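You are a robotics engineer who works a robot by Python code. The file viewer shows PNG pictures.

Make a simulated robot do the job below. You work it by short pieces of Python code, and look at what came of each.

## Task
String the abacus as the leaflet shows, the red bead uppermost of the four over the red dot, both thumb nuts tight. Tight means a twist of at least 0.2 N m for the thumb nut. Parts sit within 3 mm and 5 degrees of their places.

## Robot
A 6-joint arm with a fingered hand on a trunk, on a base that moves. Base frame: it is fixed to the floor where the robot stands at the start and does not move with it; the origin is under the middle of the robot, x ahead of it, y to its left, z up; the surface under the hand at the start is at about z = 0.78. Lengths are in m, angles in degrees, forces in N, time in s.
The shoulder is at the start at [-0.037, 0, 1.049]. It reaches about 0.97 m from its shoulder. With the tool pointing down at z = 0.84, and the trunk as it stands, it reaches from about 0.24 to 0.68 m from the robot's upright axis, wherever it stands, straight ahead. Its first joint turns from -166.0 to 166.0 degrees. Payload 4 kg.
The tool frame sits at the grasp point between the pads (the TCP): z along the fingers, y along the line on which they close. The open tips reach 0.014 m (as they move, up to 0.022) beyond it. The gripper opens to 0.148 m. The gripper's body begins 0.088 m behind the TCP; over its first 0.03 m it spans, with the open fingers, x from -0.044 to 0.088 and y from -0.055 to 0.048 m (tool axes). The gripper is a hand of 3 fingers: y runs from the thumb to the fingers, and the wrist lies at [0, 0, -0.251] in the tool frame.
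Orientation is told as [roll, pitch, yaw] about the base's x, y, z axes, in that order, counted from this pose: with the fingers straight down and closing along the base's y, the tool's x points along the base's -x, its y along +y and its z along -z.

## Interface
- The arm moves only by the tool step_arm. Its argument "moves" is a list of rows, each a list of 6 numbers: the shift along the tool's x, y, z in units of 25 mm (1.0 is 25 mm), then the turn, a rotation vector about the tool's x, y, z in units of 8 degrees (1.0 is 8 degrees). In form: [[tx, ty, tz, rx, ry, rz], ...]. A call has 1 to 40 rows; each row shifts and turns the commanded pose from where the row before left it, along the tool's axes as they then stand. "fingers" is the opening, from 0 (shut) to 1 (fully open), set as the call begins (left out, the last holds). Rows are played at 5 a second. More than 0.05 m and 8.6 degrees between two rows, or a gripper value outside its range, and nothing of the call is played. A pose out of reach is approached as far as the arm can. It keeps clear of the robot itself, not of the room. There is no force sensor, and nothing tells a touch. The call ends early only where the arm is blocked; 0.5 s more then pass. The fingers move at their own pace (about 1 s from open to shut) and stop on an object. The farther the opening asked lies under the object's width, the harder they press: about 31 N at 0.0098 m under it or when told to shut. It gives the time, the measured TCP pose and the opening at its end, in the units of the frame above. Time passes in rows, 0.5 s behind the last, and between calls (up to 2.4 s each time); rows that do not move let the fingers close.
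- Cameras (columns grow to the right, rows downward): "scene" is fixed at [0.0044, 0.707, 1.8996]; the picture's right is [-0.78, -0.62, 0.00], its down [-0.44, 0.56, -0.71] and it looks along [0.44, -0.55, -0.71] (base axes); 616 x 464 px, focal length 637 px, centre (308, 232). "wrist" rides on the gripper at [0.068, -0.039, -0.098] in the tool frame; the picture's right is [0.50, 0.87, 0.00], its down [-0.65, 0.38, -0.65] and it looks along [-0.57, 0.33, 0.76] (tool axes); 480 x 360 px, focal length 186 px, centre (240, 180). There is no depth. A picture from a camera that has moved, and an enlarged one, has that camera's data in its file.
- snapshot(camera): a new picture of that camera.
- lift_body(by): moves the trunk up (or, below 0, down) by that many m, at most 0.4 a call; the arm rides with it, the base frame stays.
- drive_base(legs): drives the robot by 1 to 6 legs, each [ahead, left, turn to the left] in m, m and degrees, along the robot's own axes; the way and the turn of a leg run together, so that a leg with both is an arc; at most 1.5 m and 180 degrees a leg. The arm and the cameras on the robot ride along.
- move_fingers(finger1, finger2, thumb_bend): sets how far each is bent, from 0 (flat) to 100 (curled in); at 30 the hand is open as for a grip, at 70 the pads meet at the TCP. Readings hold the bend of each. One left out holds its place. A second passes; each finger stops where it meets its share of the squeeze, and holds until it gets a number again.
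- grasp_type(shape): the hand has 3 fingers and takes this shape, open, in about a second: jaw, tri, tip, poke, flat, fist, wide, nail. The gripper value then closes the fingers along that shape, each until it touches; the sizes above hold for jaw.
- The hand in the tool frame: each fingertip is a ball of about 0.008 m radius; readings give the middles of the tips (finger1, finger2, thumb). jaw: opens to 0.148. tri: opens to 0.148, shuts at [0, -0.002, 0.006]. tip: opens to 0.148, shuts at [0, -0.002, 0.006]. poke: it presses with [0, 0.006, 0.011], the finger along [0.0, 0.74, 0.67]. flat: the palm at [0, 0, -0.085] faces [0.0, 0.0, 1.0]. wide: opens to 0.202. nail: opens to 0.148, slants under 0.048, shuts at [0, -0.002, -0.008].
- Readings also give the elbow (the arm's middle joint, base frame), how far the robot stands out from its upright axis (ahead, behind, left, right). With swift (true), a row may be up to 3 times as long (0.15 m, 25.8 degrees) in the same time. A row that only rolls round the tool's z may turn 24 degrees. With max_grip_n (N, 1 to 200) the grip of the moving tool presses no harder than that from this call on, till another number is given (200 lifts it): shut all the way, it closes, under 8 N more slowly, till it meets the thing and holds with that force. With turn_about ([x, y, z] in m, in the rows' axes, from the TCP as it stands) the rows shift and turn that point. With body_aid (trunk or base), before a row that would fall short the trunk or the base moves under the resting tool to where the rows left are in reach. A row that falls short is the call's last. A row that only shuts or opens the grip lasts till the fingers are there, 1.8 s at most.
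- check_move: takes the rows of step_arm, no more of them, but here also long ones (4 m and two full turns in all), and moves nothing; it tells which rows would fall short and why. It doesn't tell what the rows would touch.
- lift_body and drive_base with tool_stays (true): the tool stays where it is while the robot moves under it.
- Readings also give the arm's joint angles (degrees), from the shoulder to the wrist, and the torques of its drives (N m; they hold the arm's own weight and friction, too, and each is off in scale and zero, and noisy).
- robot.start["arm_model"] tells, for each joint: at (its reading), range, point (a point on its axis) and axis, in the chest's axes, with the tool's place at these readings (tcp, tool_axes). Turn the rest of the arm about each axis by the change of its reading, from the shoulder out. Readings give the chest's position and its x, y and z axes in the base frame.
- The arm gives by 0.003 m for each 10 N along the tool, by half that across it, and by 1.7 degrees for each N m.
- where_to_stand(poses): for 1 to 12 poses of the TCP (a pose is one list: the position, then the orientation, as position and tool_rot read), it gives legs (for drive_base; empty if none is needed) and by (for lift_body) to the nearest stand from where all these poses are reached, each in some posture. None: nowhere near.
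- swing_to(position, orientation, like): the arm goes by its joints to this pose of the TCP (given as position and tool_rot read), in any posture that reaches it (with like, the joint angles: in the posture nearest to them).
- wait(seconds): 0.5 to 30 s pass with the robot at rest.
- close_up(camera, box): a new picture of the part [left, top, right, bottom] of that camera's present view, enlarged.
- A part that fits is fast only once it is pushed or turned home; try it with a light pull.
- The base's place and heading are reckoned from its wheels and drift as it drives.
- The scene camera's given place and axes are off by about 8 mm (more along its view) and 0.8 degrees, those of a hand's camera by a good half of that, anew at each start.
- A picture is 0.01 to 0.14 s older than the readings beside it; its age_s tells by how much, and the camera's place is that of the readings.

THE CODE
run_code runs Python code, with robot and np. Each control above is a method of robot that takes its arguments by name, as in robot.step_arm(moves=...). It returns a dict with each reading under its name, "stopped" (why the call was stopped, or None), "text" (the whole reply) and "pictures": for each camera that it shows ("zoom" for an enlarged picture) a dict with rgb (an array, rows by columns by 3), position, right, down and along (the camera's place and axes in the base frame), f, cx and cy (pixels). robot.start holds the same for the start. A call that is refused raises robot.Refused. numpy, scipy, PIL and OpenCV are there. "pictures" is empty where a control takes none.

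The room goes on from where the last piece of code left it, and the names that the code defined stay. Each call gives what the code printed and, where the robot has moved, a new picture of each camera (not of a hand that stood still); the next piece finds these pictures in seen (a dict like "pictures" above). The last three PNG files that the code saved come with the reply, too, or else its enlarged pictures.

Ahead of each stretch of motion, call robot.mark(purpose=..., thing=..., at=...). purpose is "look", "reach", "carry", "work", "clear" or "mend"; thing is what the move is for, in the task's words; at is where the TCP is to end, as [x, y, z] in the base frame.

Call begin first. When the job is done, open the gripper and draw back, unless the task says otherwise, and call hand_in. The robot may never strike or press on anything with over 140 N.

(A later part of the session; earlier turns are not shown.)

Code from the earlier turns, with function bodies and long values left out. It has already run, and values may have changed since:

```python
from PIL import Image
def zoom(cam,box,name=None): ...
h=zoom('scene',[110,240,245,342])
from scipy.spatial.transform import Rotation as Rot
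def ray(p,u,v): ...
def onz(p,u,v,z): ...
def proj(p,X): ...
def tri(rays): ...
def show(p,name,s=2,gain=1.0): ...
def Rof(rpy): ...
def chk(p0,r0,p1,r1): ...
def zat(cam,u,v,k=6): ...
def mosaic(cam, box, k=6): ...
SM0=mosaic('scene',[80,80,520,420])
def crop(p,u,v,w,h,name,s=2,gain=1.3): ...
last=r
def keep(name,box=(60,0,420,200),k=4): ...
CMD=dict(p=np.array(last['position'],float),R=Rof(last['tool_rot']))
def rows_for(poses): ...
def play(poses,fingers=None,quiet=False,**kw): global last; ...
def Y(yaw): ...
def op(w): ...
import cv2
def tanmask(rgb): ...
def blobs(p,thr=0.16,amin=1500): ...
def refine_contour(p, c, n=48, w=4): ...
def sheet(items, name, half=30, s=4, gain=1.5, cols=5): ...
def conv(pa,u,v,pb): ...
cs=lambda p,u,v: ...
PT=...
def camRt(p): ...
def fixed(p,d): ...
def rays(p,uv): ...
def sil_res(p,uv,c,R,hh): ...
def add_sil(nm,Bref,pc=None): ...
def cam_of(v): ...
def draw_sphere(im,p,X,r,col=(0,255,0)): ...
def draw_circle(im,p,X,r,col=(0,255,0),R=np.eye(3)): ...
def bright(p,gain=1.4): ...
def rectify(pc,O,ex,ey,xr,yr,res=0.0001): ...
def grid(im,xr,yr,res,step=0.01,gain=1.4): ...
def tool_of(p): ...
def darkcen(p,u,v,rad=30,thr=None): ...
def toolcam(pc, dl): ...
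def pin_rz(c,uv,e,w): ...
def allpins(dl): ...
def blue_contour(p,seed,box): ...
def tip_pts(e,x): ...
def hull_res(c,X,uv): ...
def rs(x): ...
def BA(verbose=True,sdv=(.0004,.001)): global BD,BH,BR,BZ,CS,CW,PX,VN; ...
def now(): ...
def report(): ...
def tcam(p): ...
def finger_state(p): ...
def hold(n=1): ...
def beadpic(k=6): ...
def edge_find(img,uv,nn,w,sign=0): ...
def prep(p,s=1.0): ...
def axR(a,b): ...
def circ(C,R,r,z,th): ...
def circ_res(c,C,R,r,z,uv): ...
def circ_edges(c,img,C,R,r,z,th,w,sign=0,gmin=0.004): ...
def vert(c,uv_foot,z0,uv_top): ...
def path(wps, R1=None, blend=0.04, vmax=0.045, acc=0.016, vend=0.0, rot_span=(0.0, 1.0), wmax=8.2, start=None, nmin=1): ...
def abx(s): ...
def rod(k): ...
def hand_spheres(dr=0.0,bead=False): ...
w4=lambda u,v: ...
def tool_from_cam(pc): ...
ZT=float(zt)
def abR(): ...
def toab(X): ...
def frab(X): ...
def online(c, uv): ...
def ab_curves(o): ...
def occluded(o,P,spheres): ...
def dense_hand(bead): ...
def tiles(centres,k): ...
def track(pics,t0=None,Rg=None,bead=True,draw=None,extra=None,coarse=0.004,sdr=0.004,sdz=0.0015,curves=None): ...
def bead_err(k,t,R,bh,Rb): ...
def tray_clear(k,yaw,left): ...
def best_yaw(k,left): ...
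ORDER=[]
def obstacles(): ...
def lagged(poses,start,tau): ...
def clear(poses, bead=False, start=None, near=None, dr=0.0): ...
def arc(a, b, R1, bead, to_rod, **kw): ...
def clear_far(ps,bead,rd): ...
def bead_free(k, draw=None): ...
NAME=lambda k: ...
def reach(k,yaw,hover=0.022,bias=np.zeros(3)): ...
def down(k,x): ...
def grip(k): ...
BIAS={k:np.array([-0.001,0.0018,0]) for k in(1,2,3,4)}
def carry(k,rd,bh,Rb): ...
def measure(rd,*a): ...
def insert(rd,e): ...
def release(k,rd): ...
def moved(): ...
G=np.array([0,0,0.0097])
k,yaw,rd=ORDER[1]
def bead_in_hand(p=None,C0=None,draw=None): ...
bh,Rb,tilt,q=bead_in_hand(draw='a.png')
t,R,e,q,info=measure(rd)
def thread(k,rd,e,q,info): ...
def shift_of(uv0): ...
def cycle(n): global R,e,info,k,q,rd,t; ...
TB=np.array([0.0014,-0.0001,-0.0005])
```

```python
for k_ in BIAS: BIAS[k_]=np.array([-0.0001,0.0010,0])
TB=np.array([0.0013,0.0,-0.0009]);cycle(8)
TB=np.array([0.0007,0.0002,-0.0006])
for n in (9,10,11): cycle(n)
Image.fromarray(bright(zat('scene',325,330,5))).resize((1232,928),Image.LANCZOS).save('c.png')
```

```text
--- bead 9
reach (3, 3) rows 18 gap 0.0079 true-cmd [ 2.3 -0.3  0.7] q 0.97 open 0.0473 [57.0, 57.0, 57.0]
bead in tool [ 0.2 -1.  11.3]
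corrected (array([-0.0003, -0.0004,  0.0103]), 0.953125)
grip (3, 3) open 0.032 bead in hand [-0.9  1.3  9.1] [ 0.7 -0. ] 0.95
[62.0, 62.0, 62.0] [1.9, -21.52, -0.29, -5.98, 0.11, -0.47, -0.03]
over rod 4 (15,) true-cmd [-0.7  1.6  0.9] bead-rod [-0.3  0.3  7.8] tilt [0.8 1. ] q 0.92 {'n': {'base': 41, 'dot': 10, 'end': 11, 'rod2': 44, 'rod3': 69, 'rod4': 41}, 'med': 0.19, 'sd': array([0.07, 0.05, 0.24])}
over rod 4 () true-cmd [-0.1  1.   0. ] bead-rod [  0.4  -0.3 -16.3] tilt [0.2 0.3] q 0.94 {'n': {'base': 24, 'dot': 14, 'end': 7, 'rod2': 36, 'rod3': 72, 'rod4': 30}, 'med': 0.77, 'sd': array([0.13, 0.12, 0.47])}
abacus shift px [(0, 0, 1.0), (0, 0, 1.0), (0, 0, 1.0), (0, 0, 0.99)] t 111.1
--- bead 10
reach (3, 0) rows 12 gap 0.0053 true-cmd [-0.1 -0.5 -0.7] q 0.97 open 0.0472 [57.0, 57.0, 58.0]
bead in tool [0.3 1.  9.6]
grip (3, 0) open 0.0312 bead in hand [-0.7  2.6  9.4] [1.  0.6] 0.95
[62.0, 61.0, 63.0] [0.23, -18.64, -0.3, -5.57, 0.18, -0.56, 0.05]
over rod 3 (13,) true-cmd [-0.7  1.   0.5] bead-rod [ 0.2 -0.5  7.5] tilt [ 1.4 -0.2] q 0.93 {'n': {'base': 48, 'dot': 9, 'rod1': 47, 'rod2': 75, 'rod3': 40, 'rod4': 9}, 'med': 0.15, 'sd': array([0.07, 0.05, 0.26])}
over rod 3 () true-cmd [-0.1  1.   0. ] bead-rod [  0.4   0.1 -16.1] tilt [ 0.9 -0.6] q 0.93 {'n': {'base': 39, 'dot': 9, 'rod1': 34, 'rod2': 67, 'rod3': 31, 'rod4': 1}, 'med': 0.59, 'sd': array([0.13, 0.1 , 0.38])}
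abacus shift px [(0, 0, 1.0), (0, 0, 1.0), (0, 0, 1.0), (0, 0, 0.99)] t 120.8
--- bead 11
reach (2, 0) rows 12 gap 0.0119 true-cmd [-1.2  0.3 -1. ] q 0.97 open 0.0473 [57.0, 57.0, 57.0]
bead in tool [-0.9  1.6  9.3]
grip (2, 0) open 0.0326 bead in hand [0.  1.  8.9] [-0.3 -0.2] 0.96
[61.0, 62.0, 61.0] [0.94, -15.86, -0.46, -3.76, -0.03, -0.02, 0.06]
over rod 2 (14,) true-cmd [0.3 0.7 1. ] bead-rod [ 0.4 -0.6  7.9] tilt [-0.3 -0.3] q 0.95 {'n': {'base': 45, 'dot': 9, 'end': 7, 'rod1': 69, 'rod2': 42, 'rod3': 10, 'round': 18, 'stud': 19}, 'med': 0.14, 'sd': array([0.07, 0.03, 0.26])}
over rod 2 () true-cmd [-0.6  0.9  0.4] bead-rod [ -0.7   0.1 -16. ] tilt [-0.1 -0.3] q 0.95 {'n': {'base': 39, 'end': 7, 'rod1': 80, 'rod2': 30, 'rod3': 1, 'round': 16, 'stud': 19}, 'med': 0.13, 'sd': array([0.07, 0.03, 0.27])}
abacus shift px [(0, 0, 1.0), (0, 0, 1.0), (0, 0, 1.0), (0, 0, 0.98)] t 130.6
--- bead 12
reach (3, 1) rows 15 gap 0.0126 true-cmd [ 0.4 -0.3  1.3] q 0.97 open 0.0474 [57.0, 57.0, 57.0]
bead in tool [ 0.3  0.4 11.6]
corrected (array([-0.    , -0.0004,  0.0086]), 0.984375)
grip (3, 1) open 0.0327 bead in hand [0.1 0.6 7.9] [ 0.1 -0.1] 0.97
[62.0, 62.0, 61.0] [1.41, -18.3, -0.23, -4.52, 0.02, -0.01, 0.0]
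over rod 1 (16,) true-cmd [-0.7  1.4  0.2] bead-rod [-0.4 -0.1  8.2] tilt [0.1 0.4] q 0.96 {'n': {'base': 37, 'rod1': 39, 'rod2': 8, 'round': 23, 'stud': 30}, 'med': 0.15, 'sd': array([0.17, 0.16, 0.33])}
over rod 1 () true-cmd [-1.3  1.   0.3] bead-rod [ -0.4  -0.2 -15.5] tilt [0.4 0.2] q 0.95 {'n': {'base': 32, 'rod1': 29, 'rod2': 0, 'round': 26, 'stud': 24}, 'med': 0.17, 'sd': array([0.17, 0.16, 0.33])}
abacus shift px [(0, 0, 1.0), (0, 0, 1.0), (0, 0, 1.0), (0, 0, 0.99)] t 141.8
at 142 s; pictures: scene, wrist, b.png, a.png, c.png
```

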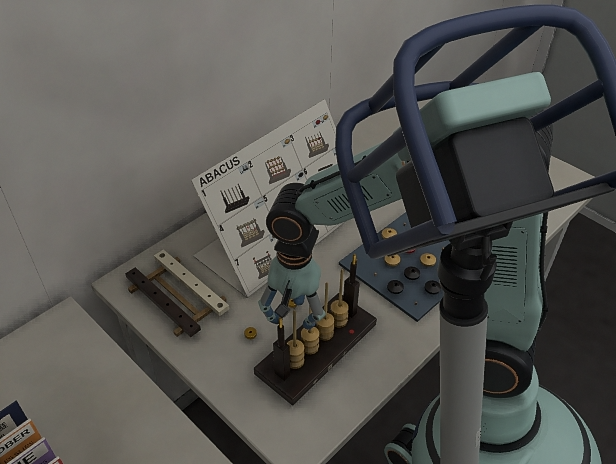

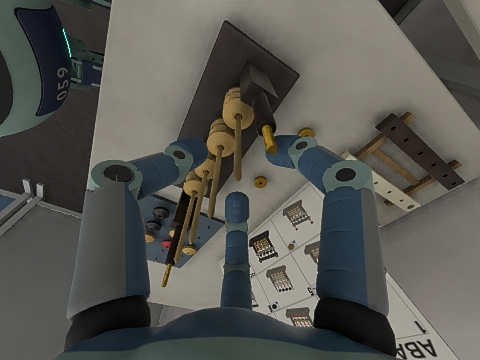

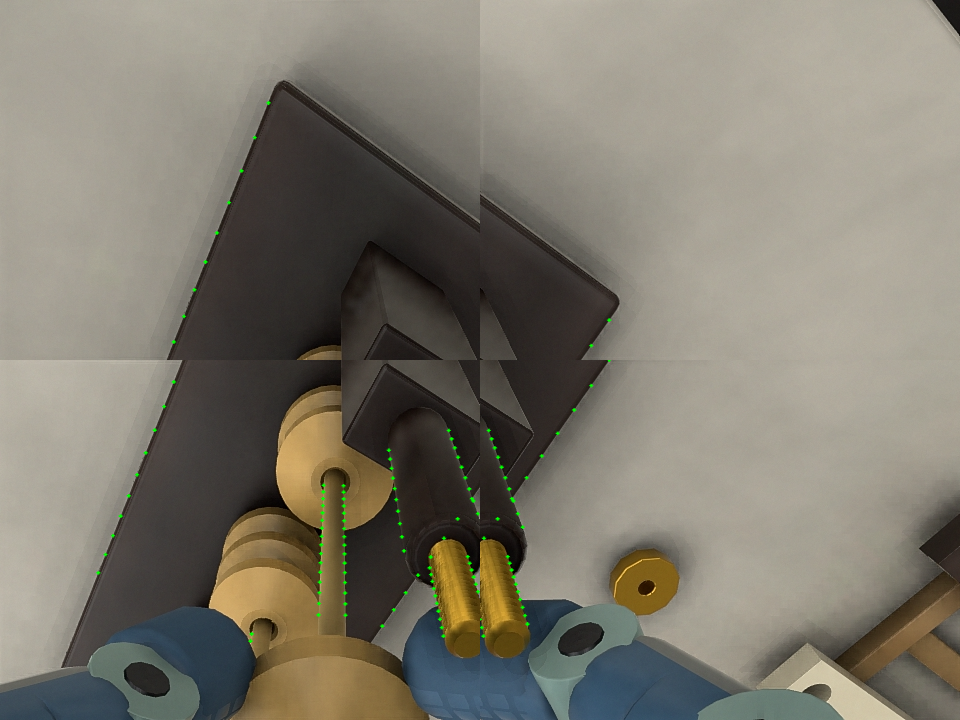

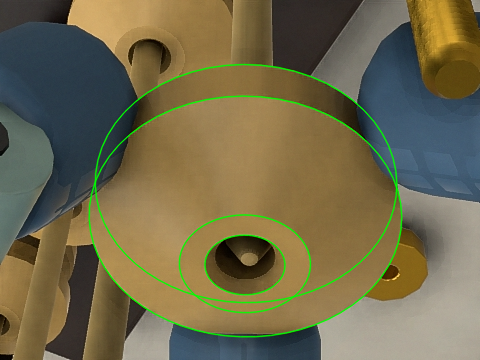

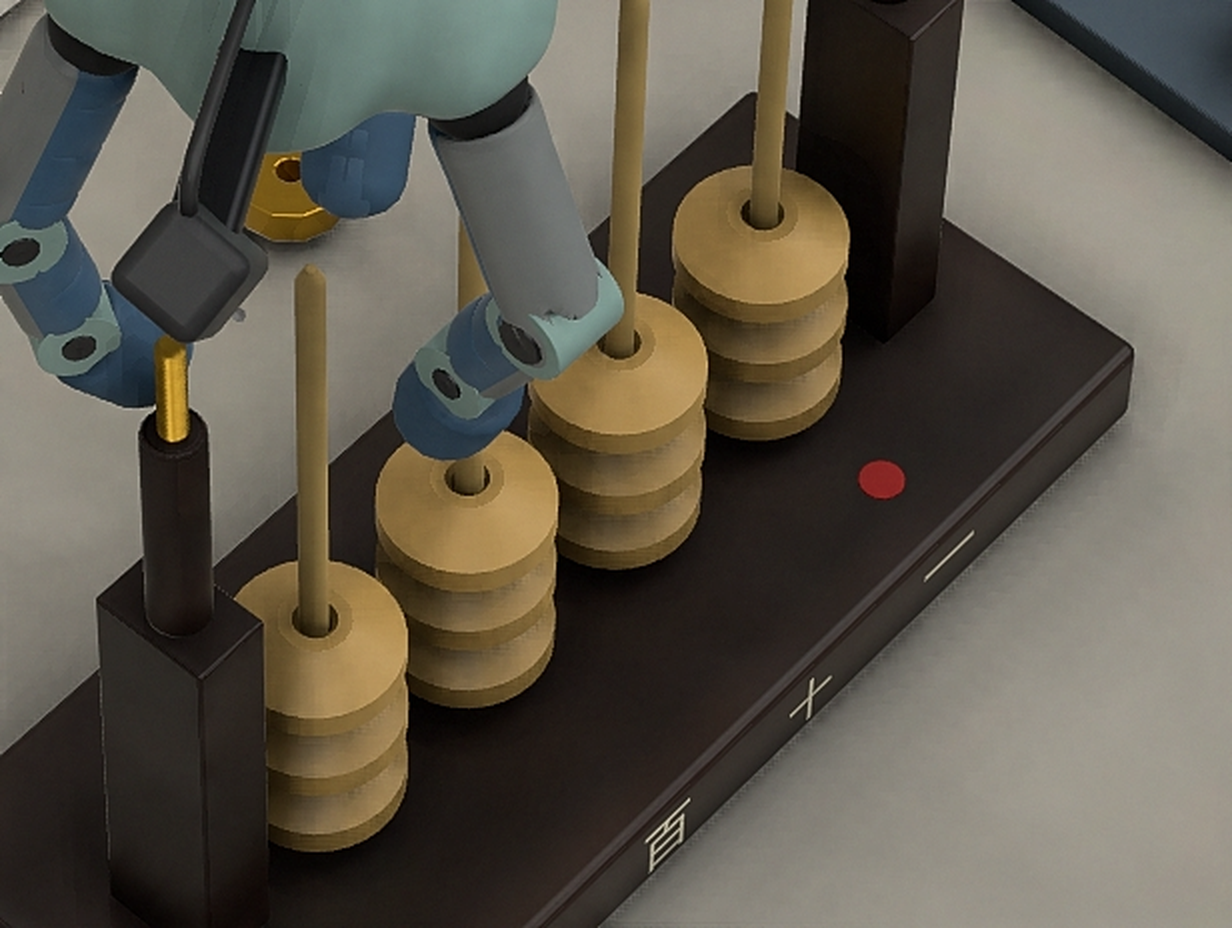

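```python
import scipy.optimize as so
def least_squares(f_,x0,**kw): return so.least_squares(f_,np.round(np.array(x0,float),9),**kw)
def cycle(n):
    global k,rd,e,q,info,t,R
    k,yaw,rd=ORDER[n-1];print('--- bead',n+1)
    x,q,err=reach(k,yaw,hover=0.0,bias=TB);assert q>0.6
    print('bead in tool',np.round(x*1000,1))
    if np.linalg.norm((x-G)[:2])>0.0022 or not -0.0009<(x-G)[2]<0.0017: down(k,G+(x-G)*0.75);print('corrected',bead_free(k))
    bh,Rb=grip(k);t,R,e,q,info=carry(k,rd,bh,Rb);thread(k,rd,e,q,info);print('abacus shift px',moved(),'t',last['clock'])
for k_ in BIAS: BIAS[k_]=np.array([-0.0003,0.0011,0])
TB=np.array([0.0006,-0.0002,-0.0005])
for n in (12,13,14,15): cycle(n)
Image.fromarray(bright(zat('scene',325,325,5))).resize((1232,928),Image.LANCZOS).save('c.png')
```

```text
--- bead 13
reach (2, 2) rows 17 gap 0.0076 true-cmd [ 0.8  0.2 -1.7] q 0.93 open 0.0469 [57.0, 57.0, 57.0]
bead in tool [-0.4  0.   8.5]
corrected (array([-0.0005, -0.0003,  0.0095]), 0.9270833333333334)
grip (2, 2) open 0.0319 bead in hand [0.8 0.1 9.6] [ 0.4 -1.1] 0.94
over rod 4 (13,) true-cmd [-0.3 -0.8 -0.1] bead-rod [-0.4 -1.6  6.8] tilt [-0.   0.1] q 0.96 {'n': {'base': 43, 'dot': 9, 'end': 9, 'rod2': 43, 'rod3': 78, 'rod4': 42, 'round': 2}, 'med': 0.15, 'sd': array([0.07, 0.05, 0.23])}
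over rod 4 () true-cmd [-0.3  0.2  0.1] bead-rod [ -0.    0.7 -15.3] tilt [-0.3  0. ] q 0.92 {'n': {'base': 41, 'dot': 10, 'end': 8, 'rod2': 45, 'rod3': 75, 'rod4': 29}, 'med': 0.21, 'sd': array([0.07, 0.04, 0.21])}
abacus shift px [(0, 0, 1.0), (0, 0, 1.0), (0, 0, 1.0), (0, 0, 0.99)] t 152.6
--- bead 14
reach (3, 2) rows 14 gap 0.0061 true-cmd [ 2.  -0.6 -1.5] q 0.97 open 0.0468 [57.0, 57.0, 57.0]
bead in tool [ 0.3 -1.4  8.7]
corrected (array([-0.0001, -0.0002,  0.0097]), 0.9791666666666666)
grip (3, 2) open 0.0314 bead in hand [1.  0.7 9.6] [ 0.6 -0.1] 0.96
over rod 3 (15,) true-cmd [-2.  -0.2  0.9] bead-rod [-1.1 -0.7  8. ] tilt [ 1.4 -0.9] q 0.96 {'n': {'base': 48, 'dot': 9, 'rod1': 46, 'rod2': 80, 'rod3': 42, 'rod4': 4}, 'med': 0.14, 'sd': array([0.07, 0.05, 0.26])}
over rod 3 () true-cmd [-1.2 -0.7  0.6] bead-rod [  0.2  -0.3 -15.6] tilt [ 1.1 -1.1] q 0.95 {'n': {'base': 44, 'dot': 9, 'rod1': 47, 'rod2': 80, 'rod3': 31}, 'med': 0.11, 'sd': array([0.07, 0.04, 0.23])}
abacus shift px [(0, 0, 1.0), (0, 0, 1.0), (0, 0, 1.0), (0, 0, 0.99)] t 163.4
--- bead 15
reach (2, 1) rows 13 gap 0.0114 true-cmd [-0.5  0.7 -1. ] q 0.98 open 0.0481 [57.0, 57.0, 57.0]
bead in tool [-1.3  0.6  9.2]
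grip (2, 1) open 0.0346 bead in hand [-1.8 -0.4  8.7] [-0.9  0.5] 0.93
over rod 2 (14,) true-cmd [-2.2  0.8  0.6] bead-rod [-1.8 -0.5  8. ] tilt [-0.8  0.5] q 0.94 {'n': {'base': 42, 'dot': 7, 'end': 7, 'rod1': 72, 'rod2': 40, 'rod3': 2, 'round': 20, 'stud': 19}, 'med': 0.14, 'sd': array([0.07, 0.03, 0.26])}
over rod 2 () true-cmd [-1.3  1.3 -0.2] bead-rod [  0.5   0.3 -16.4] tilt [-0.2  1.4] q 0.94 {'n': {'base': 34, 'end': 7, 'rod1': 68, 'rod2': 28, 'round': 17, 'stud': 20}, 'med': 0.15, 'sd': array([0.07, 0.02, 0.28])}
abacus shift px [(0, 0, 1.0), (0, 0, 1.0), (0, 0, 1.0), (0, 0, 0.98)] t 173.3
--- bead 16
reach (1, 2) rows 16 gap 0.0125 true-cmd [-0.3 -1.5 -1. ] q 0.95 open 0.0493 [57.0, 57.0, 56.0]
bead in tool [ 1.6 -0.1  9.2]
grip (1, 2) open 0.0352 bead in hand [ 2.  -0.3  8.1] [0.6 0.6] 0.92
over rod 1 (16,) true-cmd [-0.9  0.7  1.3] bead-rod [-0.5 -0.2  9.2] tilt [-0.2  0.2] q 0.96 {'n': {'base': 40, 'rod1': 41, 'rod2': 3, 'round': 28, 'stud': 30}, 'med': 0.2, 'sd': array([0.15, 0.15, 0.38])}
over rod 1 () true-cmd [-0.7  0.4  1.3] bead-rod [  0.2  -0.3 -15.5] tilt [0.  0.2] q 0.95 {'n': {'base': 30, 'rod1': 32, 'round': 28, 'stud': 21}, 'med': 0.17, 'sd': array([0.15, 0.14, 0.35])}
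abacus shift px [(0, 0, 1.0), (0, 0, 1.0), (0, 0, 1.0), (0, 0, 0.99)] t 184.3
at 184 s; pictures: scene, wrist, b.png, a.png, c.png
```

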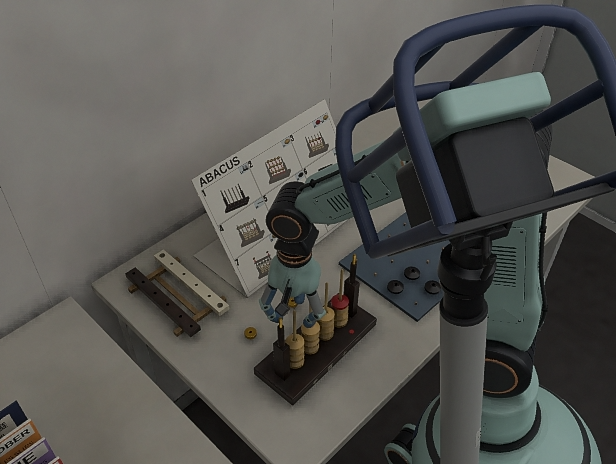

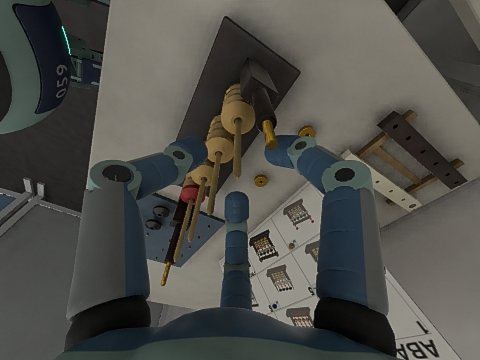

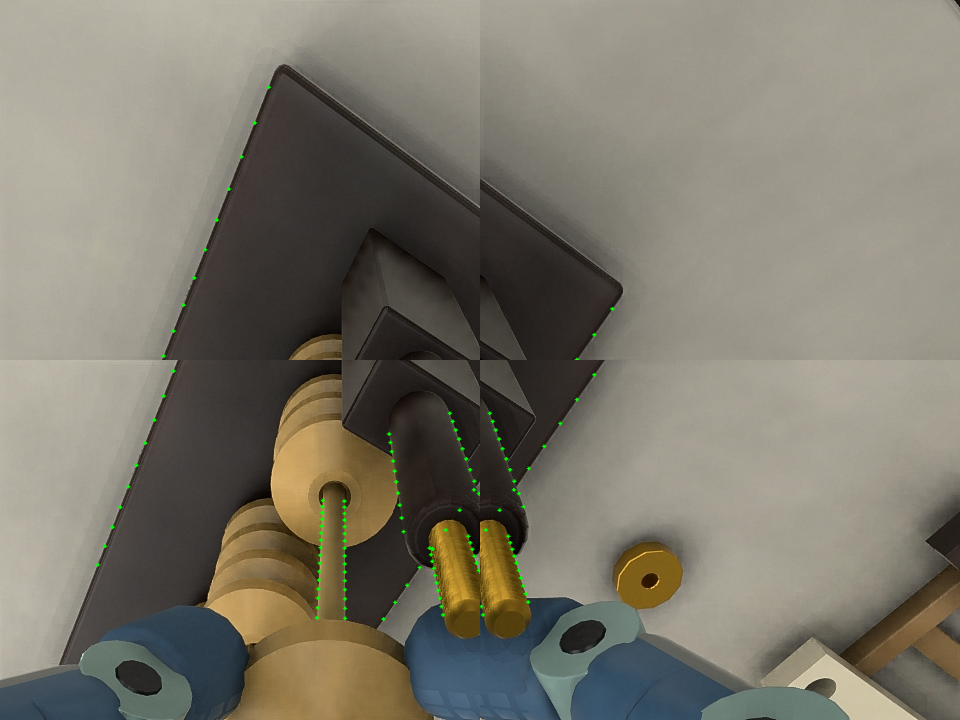

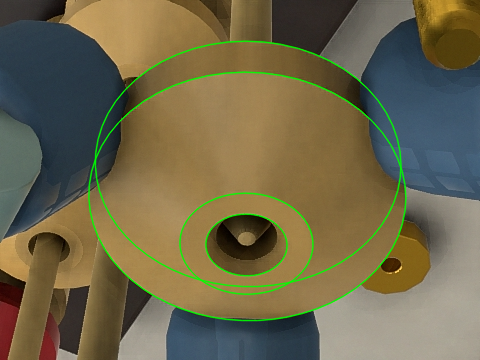

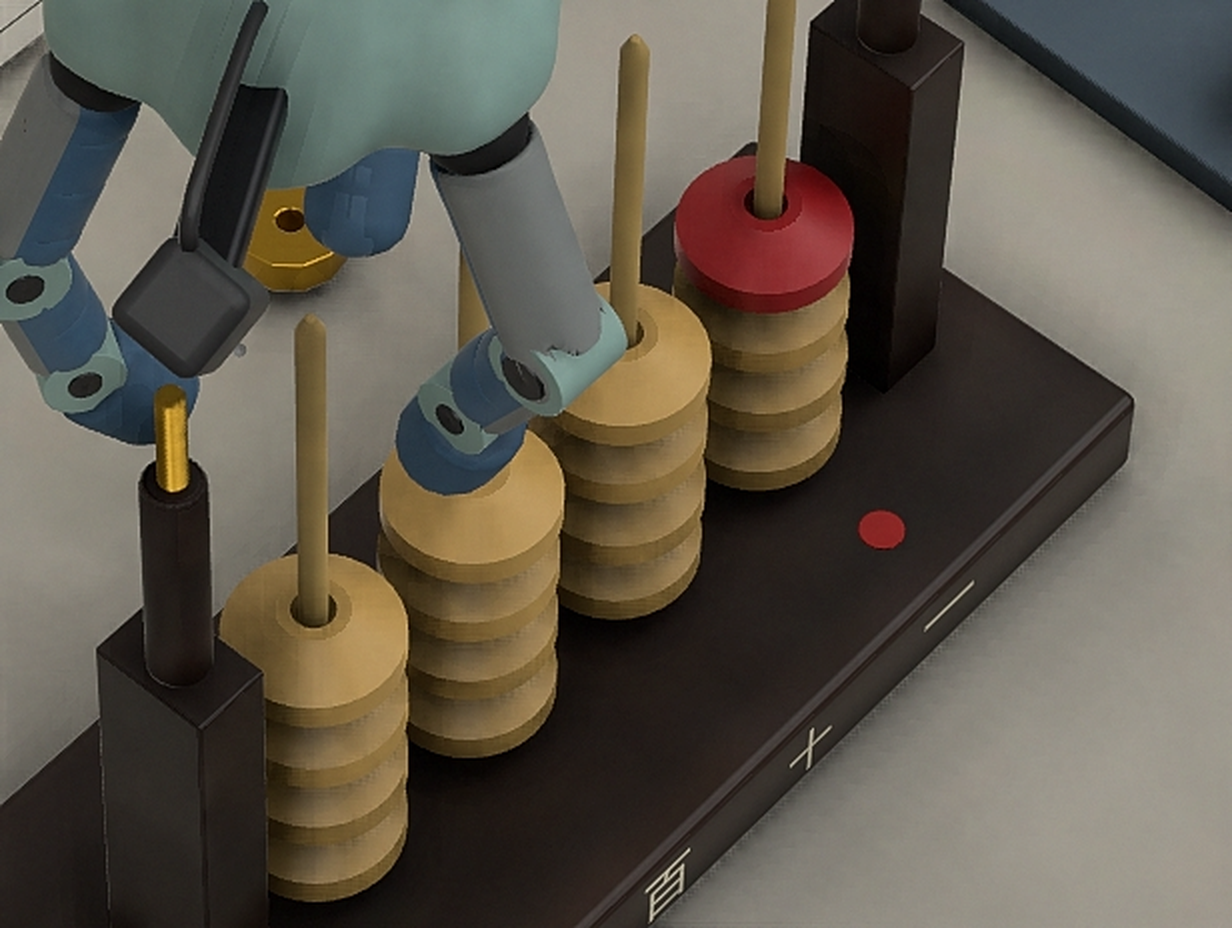

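```python
SC=cam_of('S')
n_=np.cross(PX['lBR']-PX['lBL'],PX['lM']-PX['lBL']);n_/=np.linalg.norm(n_)
def onplane(c,uv,P,n): o,d=ray(c,*uv);return o+d*((P-o)@n)/(d@n)
LTL=onplane(SC,((192.2-80)*6,(179.3-80)*6),PX['lBL'],n_);LTR=onplane(SC,((326-80)*6,(100-80)*6),PX['lBL'],n_);LBL=onplane(SC,(950+143/2.5,1250+133/2.5),PX['lBL'],n_);print(LBL,LTL,LTR,n_)
bc=(PX['beam0']+PX['beam5'])/2;bd_=PX['beam5']-PX['beam0'];BEAM_AZ=np.degrees(np.arctan2(bd_[1],bd_[0]));print(bc,BEAM_AZ,np.linalg.norm(bd_))
Rb_=Rot.from_euler('z',BEAM_AZ,degrees=True).as_matrix()
loc=lambda uv,z:np.round((onz(SC,*cs(h,*uv),z)-np.r_[bc[:2],0])@Rb_*1000,1)
print('beam',[loc(uv,.803) for uv in[(489,86),(402,142),(998,655),(1085,595)]]);print('bar',[loc(uv,.803) for uv in[(232,247),(141,305),(733,850),(824,783)]])
print('bar holes',[loc(uv,.803) for uv in[(217,303),(303,382),(413,482),(525,586),(642,693),(739,782)]])
def height(top,bot):
    P=onz(SC,*cs(h,*top),.803);o,d=ray(SC,*cs(h,*bot));t_=((P-o)[:2]@d[:2])/(d[:2]@d[:2]);return (o+d*t_)[2]
print('beam bottom',height((998,655),(1001,694)),'bar bottom',height((733,850),(736,886)))
print('rail',loc((612,882),.781),loc((609,849),.791),'spine',[loc(uv,.785) for uv in[(408,345),(449,322),(777,672),(817,650)]],loc((408,354),.781))
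for nm,uvs in(('big',[(974,592),(1031,592)]),('small',[(889.5,509),(920,509)]),('bar',[(626,693),(658,693)]),('barend',[(723.5,782),(755,782)])): print(nm,np.linalg.norm(loc(uvs[0],.803)-loc(uvs[1],.803)))
p=mosaic('scene',[115,240,240,345],6);show(p,'a.png',2,1.5)
```

```text
[0.6889 0.071  0.7825] [0.8378 0.0609 1.0432] [ 0.8116 -0.3578  1.0409] [-0.8663  0.0514  0.4968]
[0.8134 0.129  0.803 ] -5.064416045087648 0.21196097994153226
beam [array([119.9, -14.1, 803. ]), array([119.4,  13.9, 803. ]), array([-119.8,   12.9,  803. ]), array([-120.5,  -13.7,  803. ])]
bar [array([119.8,  66.2, 803. ]), array([119.4,  93.9, 803. ]), array([-120.4,   93.1,  803. ]), array([-120.2,   66.1,  803. ])]
bar holes [array([106.4,  79.9, 803. ]), array([ 69.2,  80. , 803. ]), array([ 23.2,  79.8, 803. ]), array([-22.7,  80. , 803. ]), array([-68.7,  80. , 803. ]), array([-105.9,   80. ,  803. ])]
beam bottom 0.7880644723617041 bar bottom 0.7893220765736457
rail [-92.9 110.8 781. ] [-91.6 109.  791. ] spine [array([ 75.8,  46.9, 785. ]), array([ 74.8,  34.9, 785. ]), array([-73.9,  46.1, 785. ]), array([-75.4,  35. , 785. ])] [ 76.6  47.1 781. ]
big 13.788763541376722
small 7.424957912338627
bar 7.56637297521079
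barend 7.353910524340089
at 184 s; pictures: a.png
```

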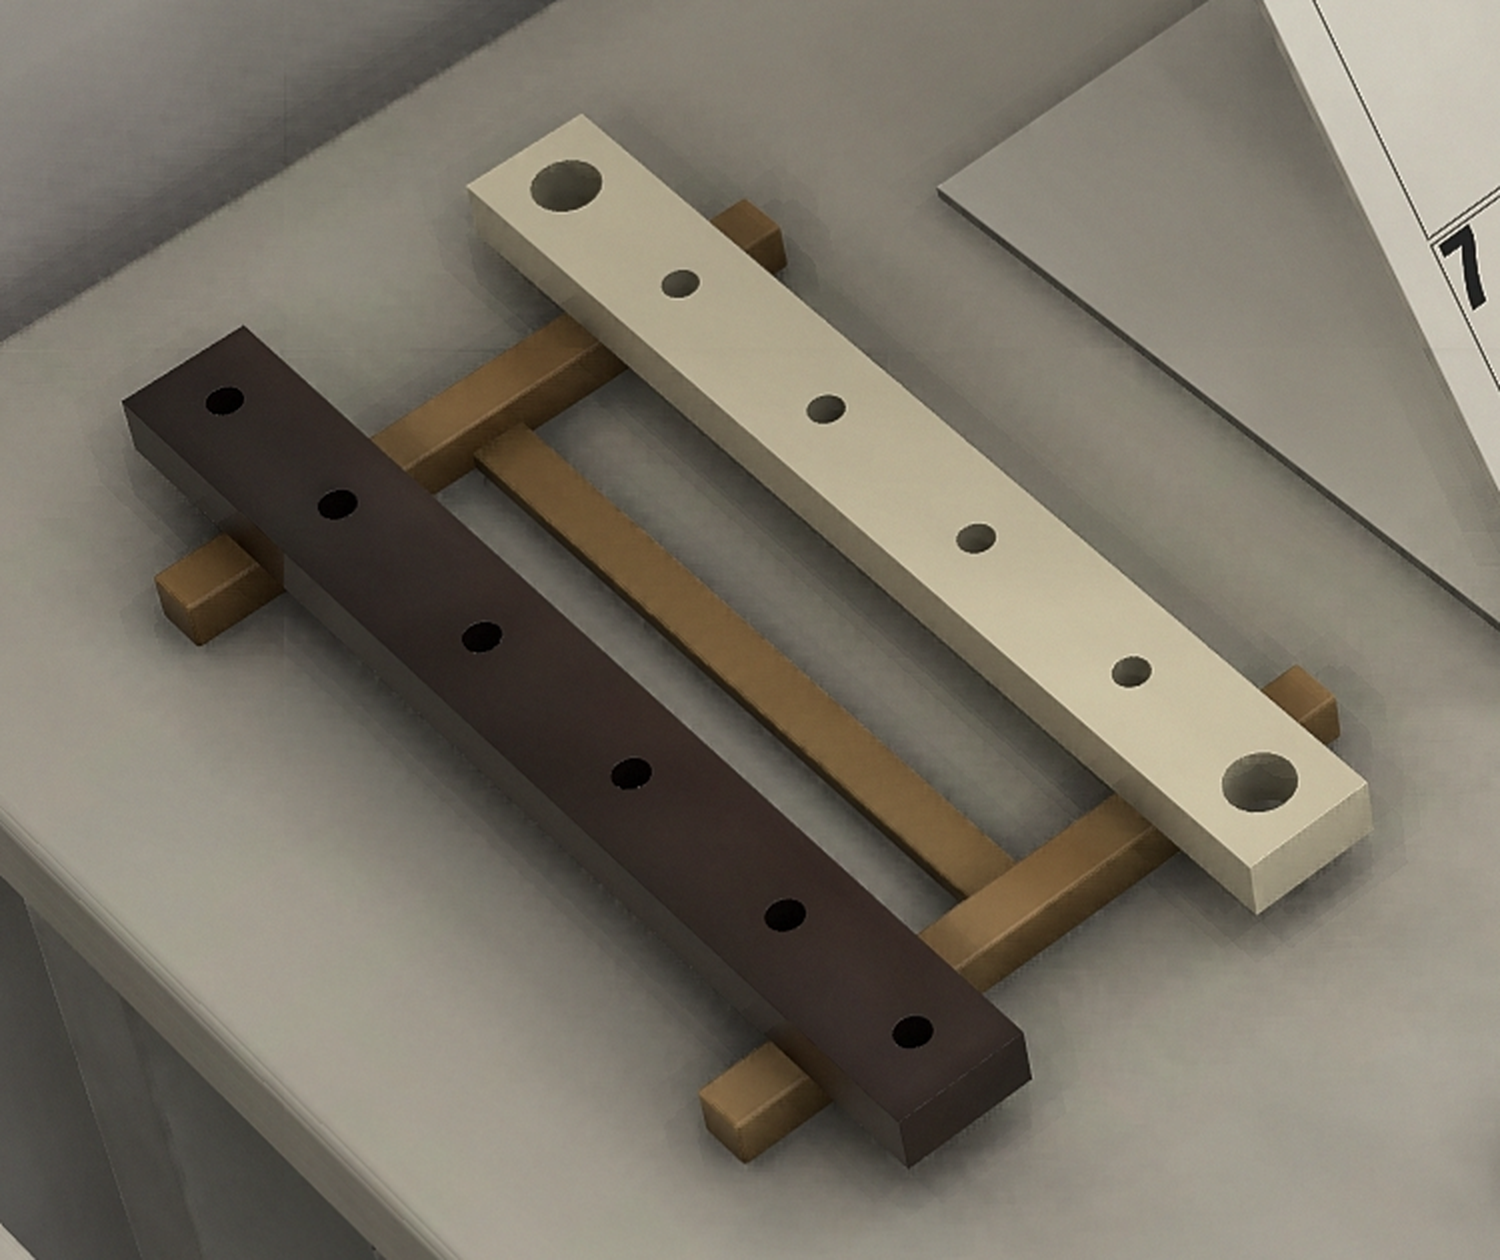

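```python
LEAF=np.array([LBL+(LTL-LBL)*a+(LTR-LTL)*b for a in np.linspace(0,1,50) for b in np.r_[0,0.03,0.06,0.1,0.2,0.3]])
def leaf_gap(poses,extra=None,start=None):
    S=np.vstack([hand_spheres(0.006),[[0,0,-z,.048] for z in(.16,.2,.25)]]+([extra] if extra is not None else []));best=(9,)
    for tau in(0,0.16):
        X,Rs=lagged(poses,start or (CMD['p'],CMD['R']),tau)
        for p,R in zip(X[::2],Rs[::2]):
            W=p+S[:,:3]@R.T;w=p+[0,0,.251];el=np.array([.146,.039,1.15]);dv=(el-w)/np.linalg.norm(el-w)
            W=np.vstack([W,[w+dv*a for a in(.05,.1,.15,.2)]]);rad=np.r_[S[:,3],[.05]*4]
            dd=np.linalg.norm(W[:,None]-LEAF[None],axis=2).min(1)-rad
            if dd.min()<best[0]: best=(round(float(dd.min()),4),int(dd.argmin()),np.round(p,3))
    return best
GB=np.array([0,-0.0078,0.0095])   # bar's middle in the tool frame at the grip
BEAMC=np.r_[bc[:2],0.796];RB=Y(BEAM_AZ);tgt=BEAMC-RB@GB;print(tgt)
p_=CMD['p'];ps=path([np.r_[p_[:2],1.04],[0.60,0.16,1.03],tgt+[-0.01,0.012,0.095],tgt+[0,0,0.03]],RB,blend=[(0.025,0.04),0.07,(0.06,0.04)],rot_span=(0.17,0.85),acc=(0.016,0.010))
print(len(ps),clear(ps,near=p_,dr=0.005),leaf_gap(ps));print(robot.check_move(moves=rows_for(ps+[(tgt,RB)]))['text'].split('\n')[0])
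```

```text
[0.8141 0.1368 0.8055]
21 (0.0189, 'stud', 0.16, array([0.489, 0.144, 1.015])) (0.0102, 18, array([0.79 , 0.148, 0.899]))
every row is in reach
at 184 s; pictures: scene, wrist
```

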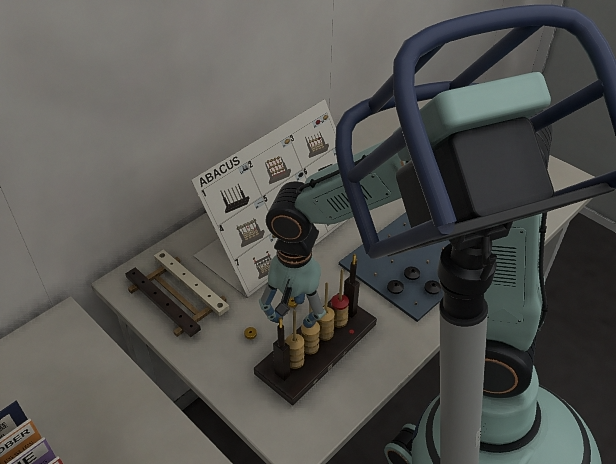

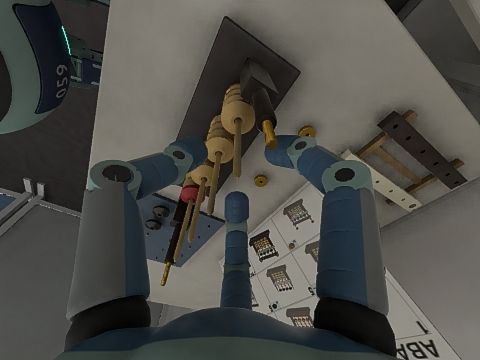

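```python
ps=path([np.r_[p_[:2],1.04],[0.60,0.168,1.025],tgt+[-0.008,0.028,0.09],tgt+[0,0,0.03]],RB,blend=[(0.025,0.04),0.07,(0.06,0.04)],rot_span=(0.17,0.9),acc=(0.016,0.012))
print(len(ps),clear(ps,near=p_,dr=0.005),leaf_gap(ps));ck=robot.check_move(moves=rows_for(ps))['text'];assert ck.startswith('every')
robot.mark(purpose='reach',thing='light beam',at=list(map(float,tgt)))
play(ps,fingers=op(0.06));print(last['bend'],last['fingertips'],last['joint angles'],last['chest position'])
p=keep('v5',(130,30,370,270),5);show(p,'a.png',1,1.4)
```

```text
19 (0.0148, 'stud', 0.16, array([0.489, 0.144, 1.009])) (0.0225, 18, array([0.793, 0.159, 0.892]))
t 188.4 rows 19 pos [0.813, 0.1352, 0.8351] [-0.1, 0.0, -5.0] err mm [-1.1 -1.6 -0.4] [-0.1   0.01  0.06] open 0.0614 stopped None
[54.0, 54.0, 53.0] [[0.0329, 0.0193, 0.0059], [-0.033, 0.0188, 0.0056], [0.0005, -0.037, 0.0063]] [-8.4, 50.7, 0.0, 54.1, -1.7, 65.0, -75.9] [0.1155, 0.0388, 1.0535]
at 188 s; pictures: scene, wrist, a.png
```

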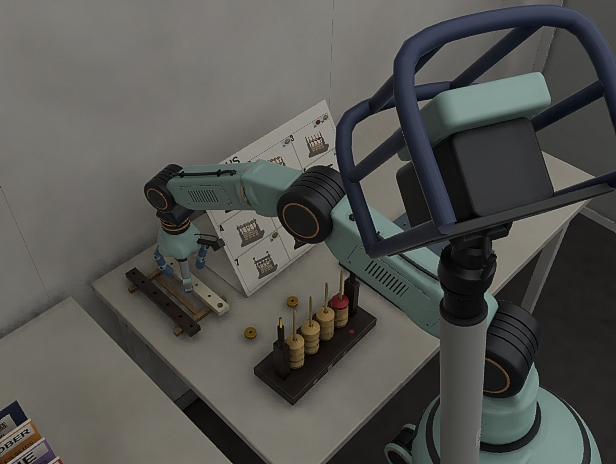

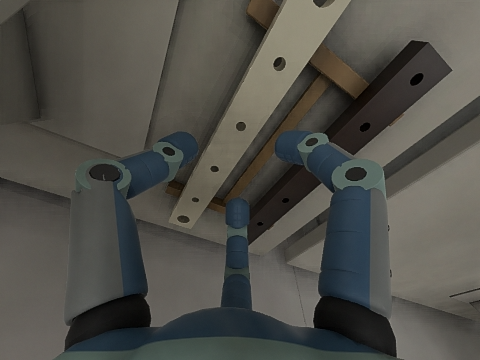

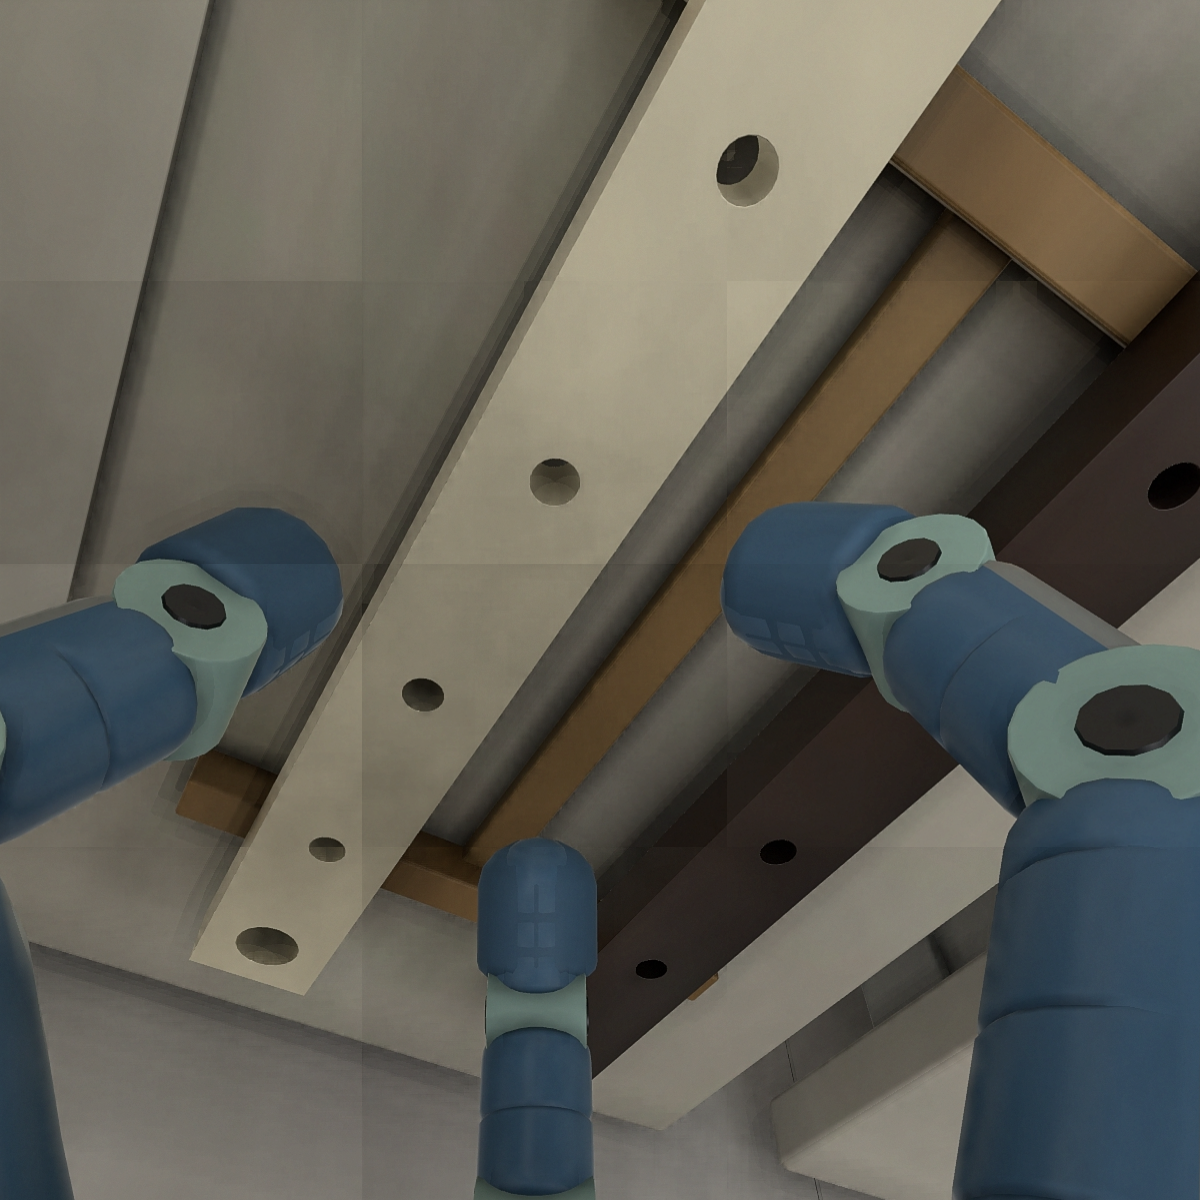

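```python
BDIM=dict(beam=[0.0140,0.0037,0.0071],bar=[0.0140,0.0037,0.0037])
def bar_curves(dm):
    w,r1,r2=dm;P=[];T=[];K=[]
    for xh in(106,69,23,-23,-69,-106):
        r_=r2 if abs(xh)>100 else r1
        for a in np.linspace(0,2*np.pi,24,endpoint=False): P.append([xh/1000+r_*np.cos(a),r_*np.sin(a),-.007]);T.append([-np.sin(a),np.cos(a),0]);K.append('h%d'%xh)
    for sg in(1,-1):
        for x_ in np.linspace(-.117,.117,60): P.append([x_,sg*w,-.007]);T.append([1,0,0]);K.append('e%d'%sg)
    for y_ in np.linspace(-.011,.011,8): P.append([-.12,y_,-.007]);T.append([0,1,0]);K.append('end')
    return np.array(P),np.array(T,float),np.array(K)
def bar_fit(pics,C0,kind,R0_=np.eye(3),dims=False,draw=None,dr=0.0,coarse=0.004):
    cs_=[tcam(p) for p in pics];ims=[prep(p,1.0) for p in pics];imb=[prep(p,2.5) for p in pics];dm=np.array(BDIM[kind])
    def pts(x): P,T,K=bar_curves(dm+x[6:]);R=Rot.from_rotvec(x[3:6]).as_matrix()@R0_;return C0+x[:3]+P@R.T,T@R.T,K
    def pr(c,P,T): uv=proj(c,P);tg=proj(c,P+T*1e-4)-uv;nn=np.stack([tg[:,1],-tg[:,0]],1);return uv,nn/np.linalg.norm(nn,axis=1,keepdims=True)
    ins=lambda im,uv,m:(uv[:,0]>m)&(uv[:,1]>m)&(uv[:,0]<im.shape[1]-m)&(uv[:,1]<im.shape[0]-m)
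    H=dense_hand(False);H[:,:2]*=(1+dr/np.linalg.norm(H[:,:2],axis=1))[:,None]
    x=np.zeros(9);P,T,K=pts(x);vis=~occluded(cs_[0]['position'],P,H);best=(-1,)
    if coarse:
        grs=[(np.gradient(im,axis=1),np.gradient(im,axis=0)) for im in imb];gr=np.arange(-coarse,coarse+1e-6,.0005);hs=vis&np.char.startswith(K,'h')
        for yw in np.radians(np.arange(-3,3.1,0.5)):
            P,T,K=pts(np.r_[0,0,0,0,0,yw,0,0,0]);NN=[pr(c,P[hs],T[hs])[1] for c in cs_]
            for dx in gr:
                for dy in gr:
                    sc=0
                    for c,im,(gx,gy),nn in zip(cs_,imb,grs,NN):
                        uv=proj(c,P[hs]+[dx,dy,0]);ok=ins(im,uv,2);u=uv[ok].astype(int)
                        sc+=np.minimum(np.linalg.norm(gx[u[:,1],u[:,0]]*nn[ok,:1]+gy[u[:,1],u[:,0]]*nn[ok,1:],axis=1),0.12).sum()
                    if sc>best[0]: best=(sc,np.r_[dx,dy,0,0,0,yw,0,0,0])
        x=best[1]
    for w in(9,6,4,2.5,2.5):
        P,T,K=pts(x);obs=[];use=vis&(np.char.startswith(K,'h') if w==9 else True)
        for c,im in zip(cs_,ims):
            uv,nn=pr(c,P,T);I=np.nonzero(use&ins(im,uv,w+3))[0]
            if len(I)==0: obs.append((I,uv[I],nn[I]));continue
            e,m,ok=edge_find(im,uv[I],nn[I],w);ok&=m>0.008;obs.append((I[ok],e[ok],nn[I][ok]))
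        def rs(x):
            P=pts(x)[0];return np.concatenate([((proj(c,P[I])-e)*nn).sum(1) for c,(I,e,nn) in zip(cs_,obs)]+[x[:3]/.005,x[3:6]/.04,x[6:]/(.001 if dims else 1e-6)])
        s=least_squares(rs,x,x_scale=[.001]*3+[.005]*3+[.0005]*3,loss='cauchy');x=s.x
    r=s.fun[:-9];Ks=np.concatenate([K[I] for I,_,_ in obs]);good=np.abs(r)<1.5;sd=np.sqrt(np.diag(np.linalg.inv(s.jac.T@s.jac)))
    info=dict(n={str(k):int((good&(Ks==k)).sum()) for k in np.unique(Ks)},med=round(float(np.median(np.abs(r))),2),sd=np.round(np.r_[sd[:3]*1000,np.degrees(sd[3:6])],2),dims=dm+x[6:])
    if draw:
        out=[];P=pts(x)[0][vis]
        for c,p in zip(cs_,pics):
            im=bright(p,1.5);uv=proj(c,P)
            for u,v in uv[ins(im,uv,0)]: cv2.circle(im,(int((u-.5)*16),int((v-.5)*16)),18,(0,255,0),-1,cv2.LINE_AA,4)
            out.append(im)
        while len(out)%2: out.append(out[0]*0)
        Image.fromarray(np.vstack([np.hstack(out[k:k+2]) for k in range(0,len(out),2)])).save(draw)
    return C0+x[:3],Rot.from_rotvec(x[3:6]).as_matrix()@R0_,info
deg=lambda R:np.round(Rot.from_matrix(R).as_rotvec(degrees=True),2)
pics=tiles([(290,45),(245,125),(200,200)],4)
C,Rr,info=bar_fit(pics,GB+[0,0,0.03],'beam',dims=True,draw='a.png',dr=0.006);print(C,deg(Rr),info)
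```

```text
[-0.0012 -0.0086  0.0405] [-0.04 -0.09  0.13] {'n': {'e-1': 49, 'e1': 63, 'end': 8, 'h-106': 24, 'h-23': 35, 'h-69': 24, 'h106': 7, 'h23': 24, 'h69': 24}, 'med': 0.1, 'sd': array([0.04, 0.07, 0.1 , 0.59, 0.06, 0.02]), 'dims': array([0.014 , 0.0037, 0.007 ])}
at 188 s; pictures: a.png
```

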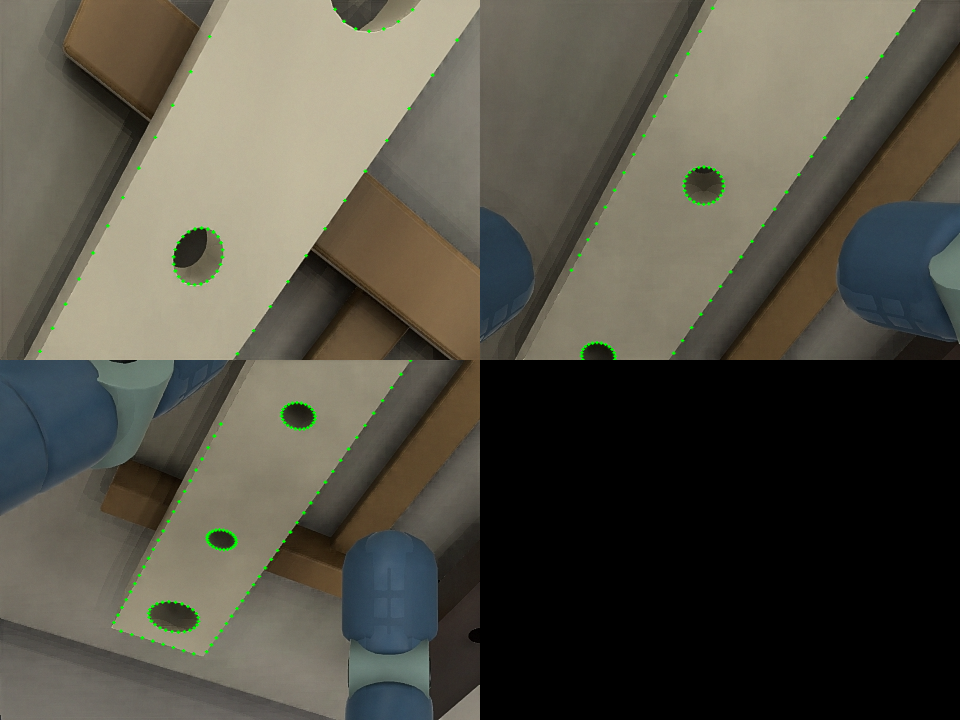

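```python
BDIM['beam']=[0.014,0.0037,0.0070]
def bar_curves(dm):
    w,r1,r2=dm;P=[];T=[];K=[]
    for xh in(106,69,23,-23,-69,-106):
        r_=r2 if abs(xh)>100 else r1
        for a in np.linspace(0,2*np.pi,24,endpoint=False): P.append([xh/1000+r_*np.cos(a),r_*np.sin(a),-.007]);T.append([-np.sin(a),np.cos(a),0]);K.append('h%d'%xh)
    for sg in(1,-1):
        for x_ in np.linspace(-.117,.117,60): P.append([x_,sg*w,-.007]);T.append([1,0,0]);K.append('e%d'%sg)
    for x_ in np.linspace(-.05,.1,40): P.append([x_,-w,.007]);T.append([1,0,0]);K.append('low')
    for y_ in np.linspace(-.011,.011,8): P.append([-.12,y_,-.007]);T.append([0,1,0]);K.append('end')
    return np.array(P),np.array(T,float),np.array(K)
BT=[(290,55),(245,135),(195,210)]
play(path([CMD['p']+CMD['R']@(C-GB)],acc=0.009))
C,Rr,info=bar_fit(tiles(BT,4),GB,'beam',dr=0.006);print(C,deg(Rr),info)
assert abs(C[1]-GB[1])<0.002 and 0.0085<C[2]<0.0115
play(hold(),fingers=0,max_grip_n=16);print(last['bend'],last['fingertips'],last['joint torques'])
C,Rr,info=bar_fit(tiles(BT,4),GB,'beam',dr=-0.003,draw='a.png');print(C,deg(Rr),info)
```

```text
t 189.7 rows 4 pos [0.8158, 0.1359, 0.8038] [-0.1, -0.1, -5.0] err mm [ 0.6 -0.  -0.7] [-0.11 -0.09  0.06] open 0.0614 stopped None
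[ 0.0015 -0.008   0.008 ] [ 0.04 -0.12  0.1 ] {'n': {'e-1': 55, 'e1': 54, 'end': 4, 'h-106': 24, 'h-23': 24, 'h-69': 24, 'h23': 24, 'h69': 24, 'low': 39}, 'med': 0.15, 'sd': array([0.04, 0.02, 0.06, 0.12, 0.04, 0.02]), 'dims': array([0.014 , 0.0037, 0.007 ])}
Traceback (most recent call last):
  File "code51", line 16, in <module>
    assert abs(C[1]-GB[1])<0.002 and 0.0085<C[2]<0.0115
           ^^^^^^^^^^^^^^^^^^^^^^^^^^^^^^^^^^^^^^^^^^^^
AssertionError
at 190 s; pictures: scene, wrist, 602_zoom.png, 603_zoom.png, 604_zoom.png
```

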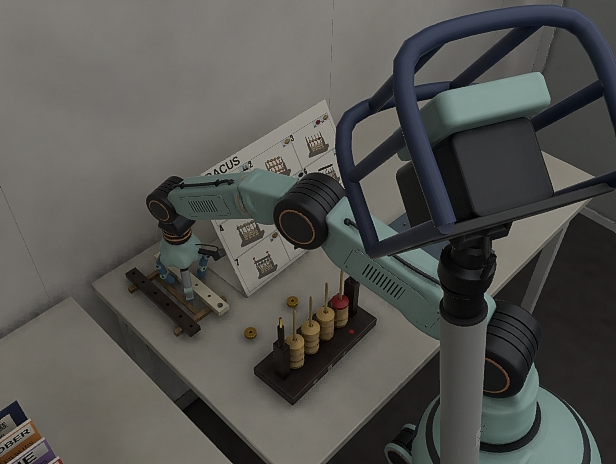

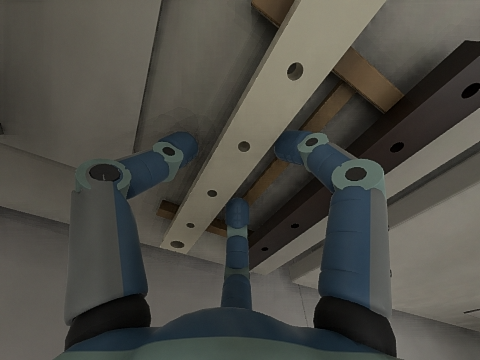

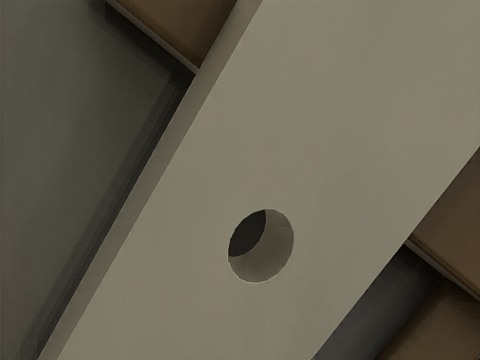

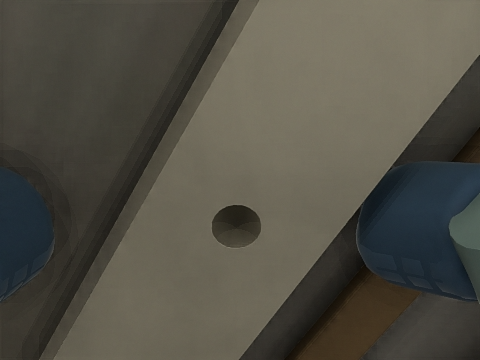

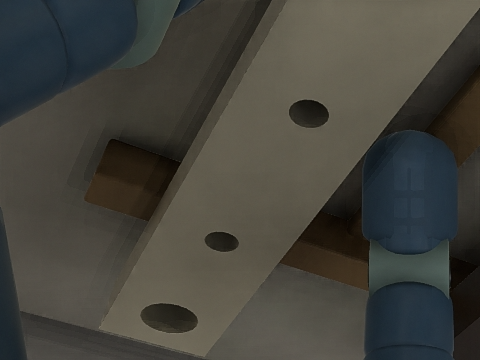

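```python
play(hold(),fingers=0,max_grip_n=16);print(last['bend'],last['fingertips'],last['joint torques'])
C,Rr,info=bar_fit(tiles(BT,4),GB,'beam',dr=-0.003,draw='a.png');print(C,deg(Rr),info)
```

```text
t 191.2 rows 1 pos [0.8157, 0.136, 0.8042] [-0.1, -0.1, -5.0] err mm [ 0.5  0.1 -0.3] [-0.11 -0.09  0.06] open 0.037 stopped None
[62.0, 61.0, 59.0] [[0.0198, 0.0116, 0.0057], [-0.0221, 0.0131, 0.0057], [-0.0005, -0.0284, 0.0061]] [-0.75, -24.84, -0.23, -5.98, -0.03, -0.21, -0.02]
[ 0.0014 -0.0079  0.0085] [ 0.04 -0.08 -0.46] {'n': {'e-1': 53, 'e1': 54, 'end': 5, 'h-106': 24, 'h-23': 24, 'h-69': 24, 'h23': 24, 'h69': 24, 'low': 33}, 'med': 0.14, 'sd': array([0.04, 0.02, 0.06, 0.13, 0.04, 0.02]), 'dims': array([0.014 , 0.0037, 0.007 ])}
at 191 s; pictures: scene, wrist, a.png
```

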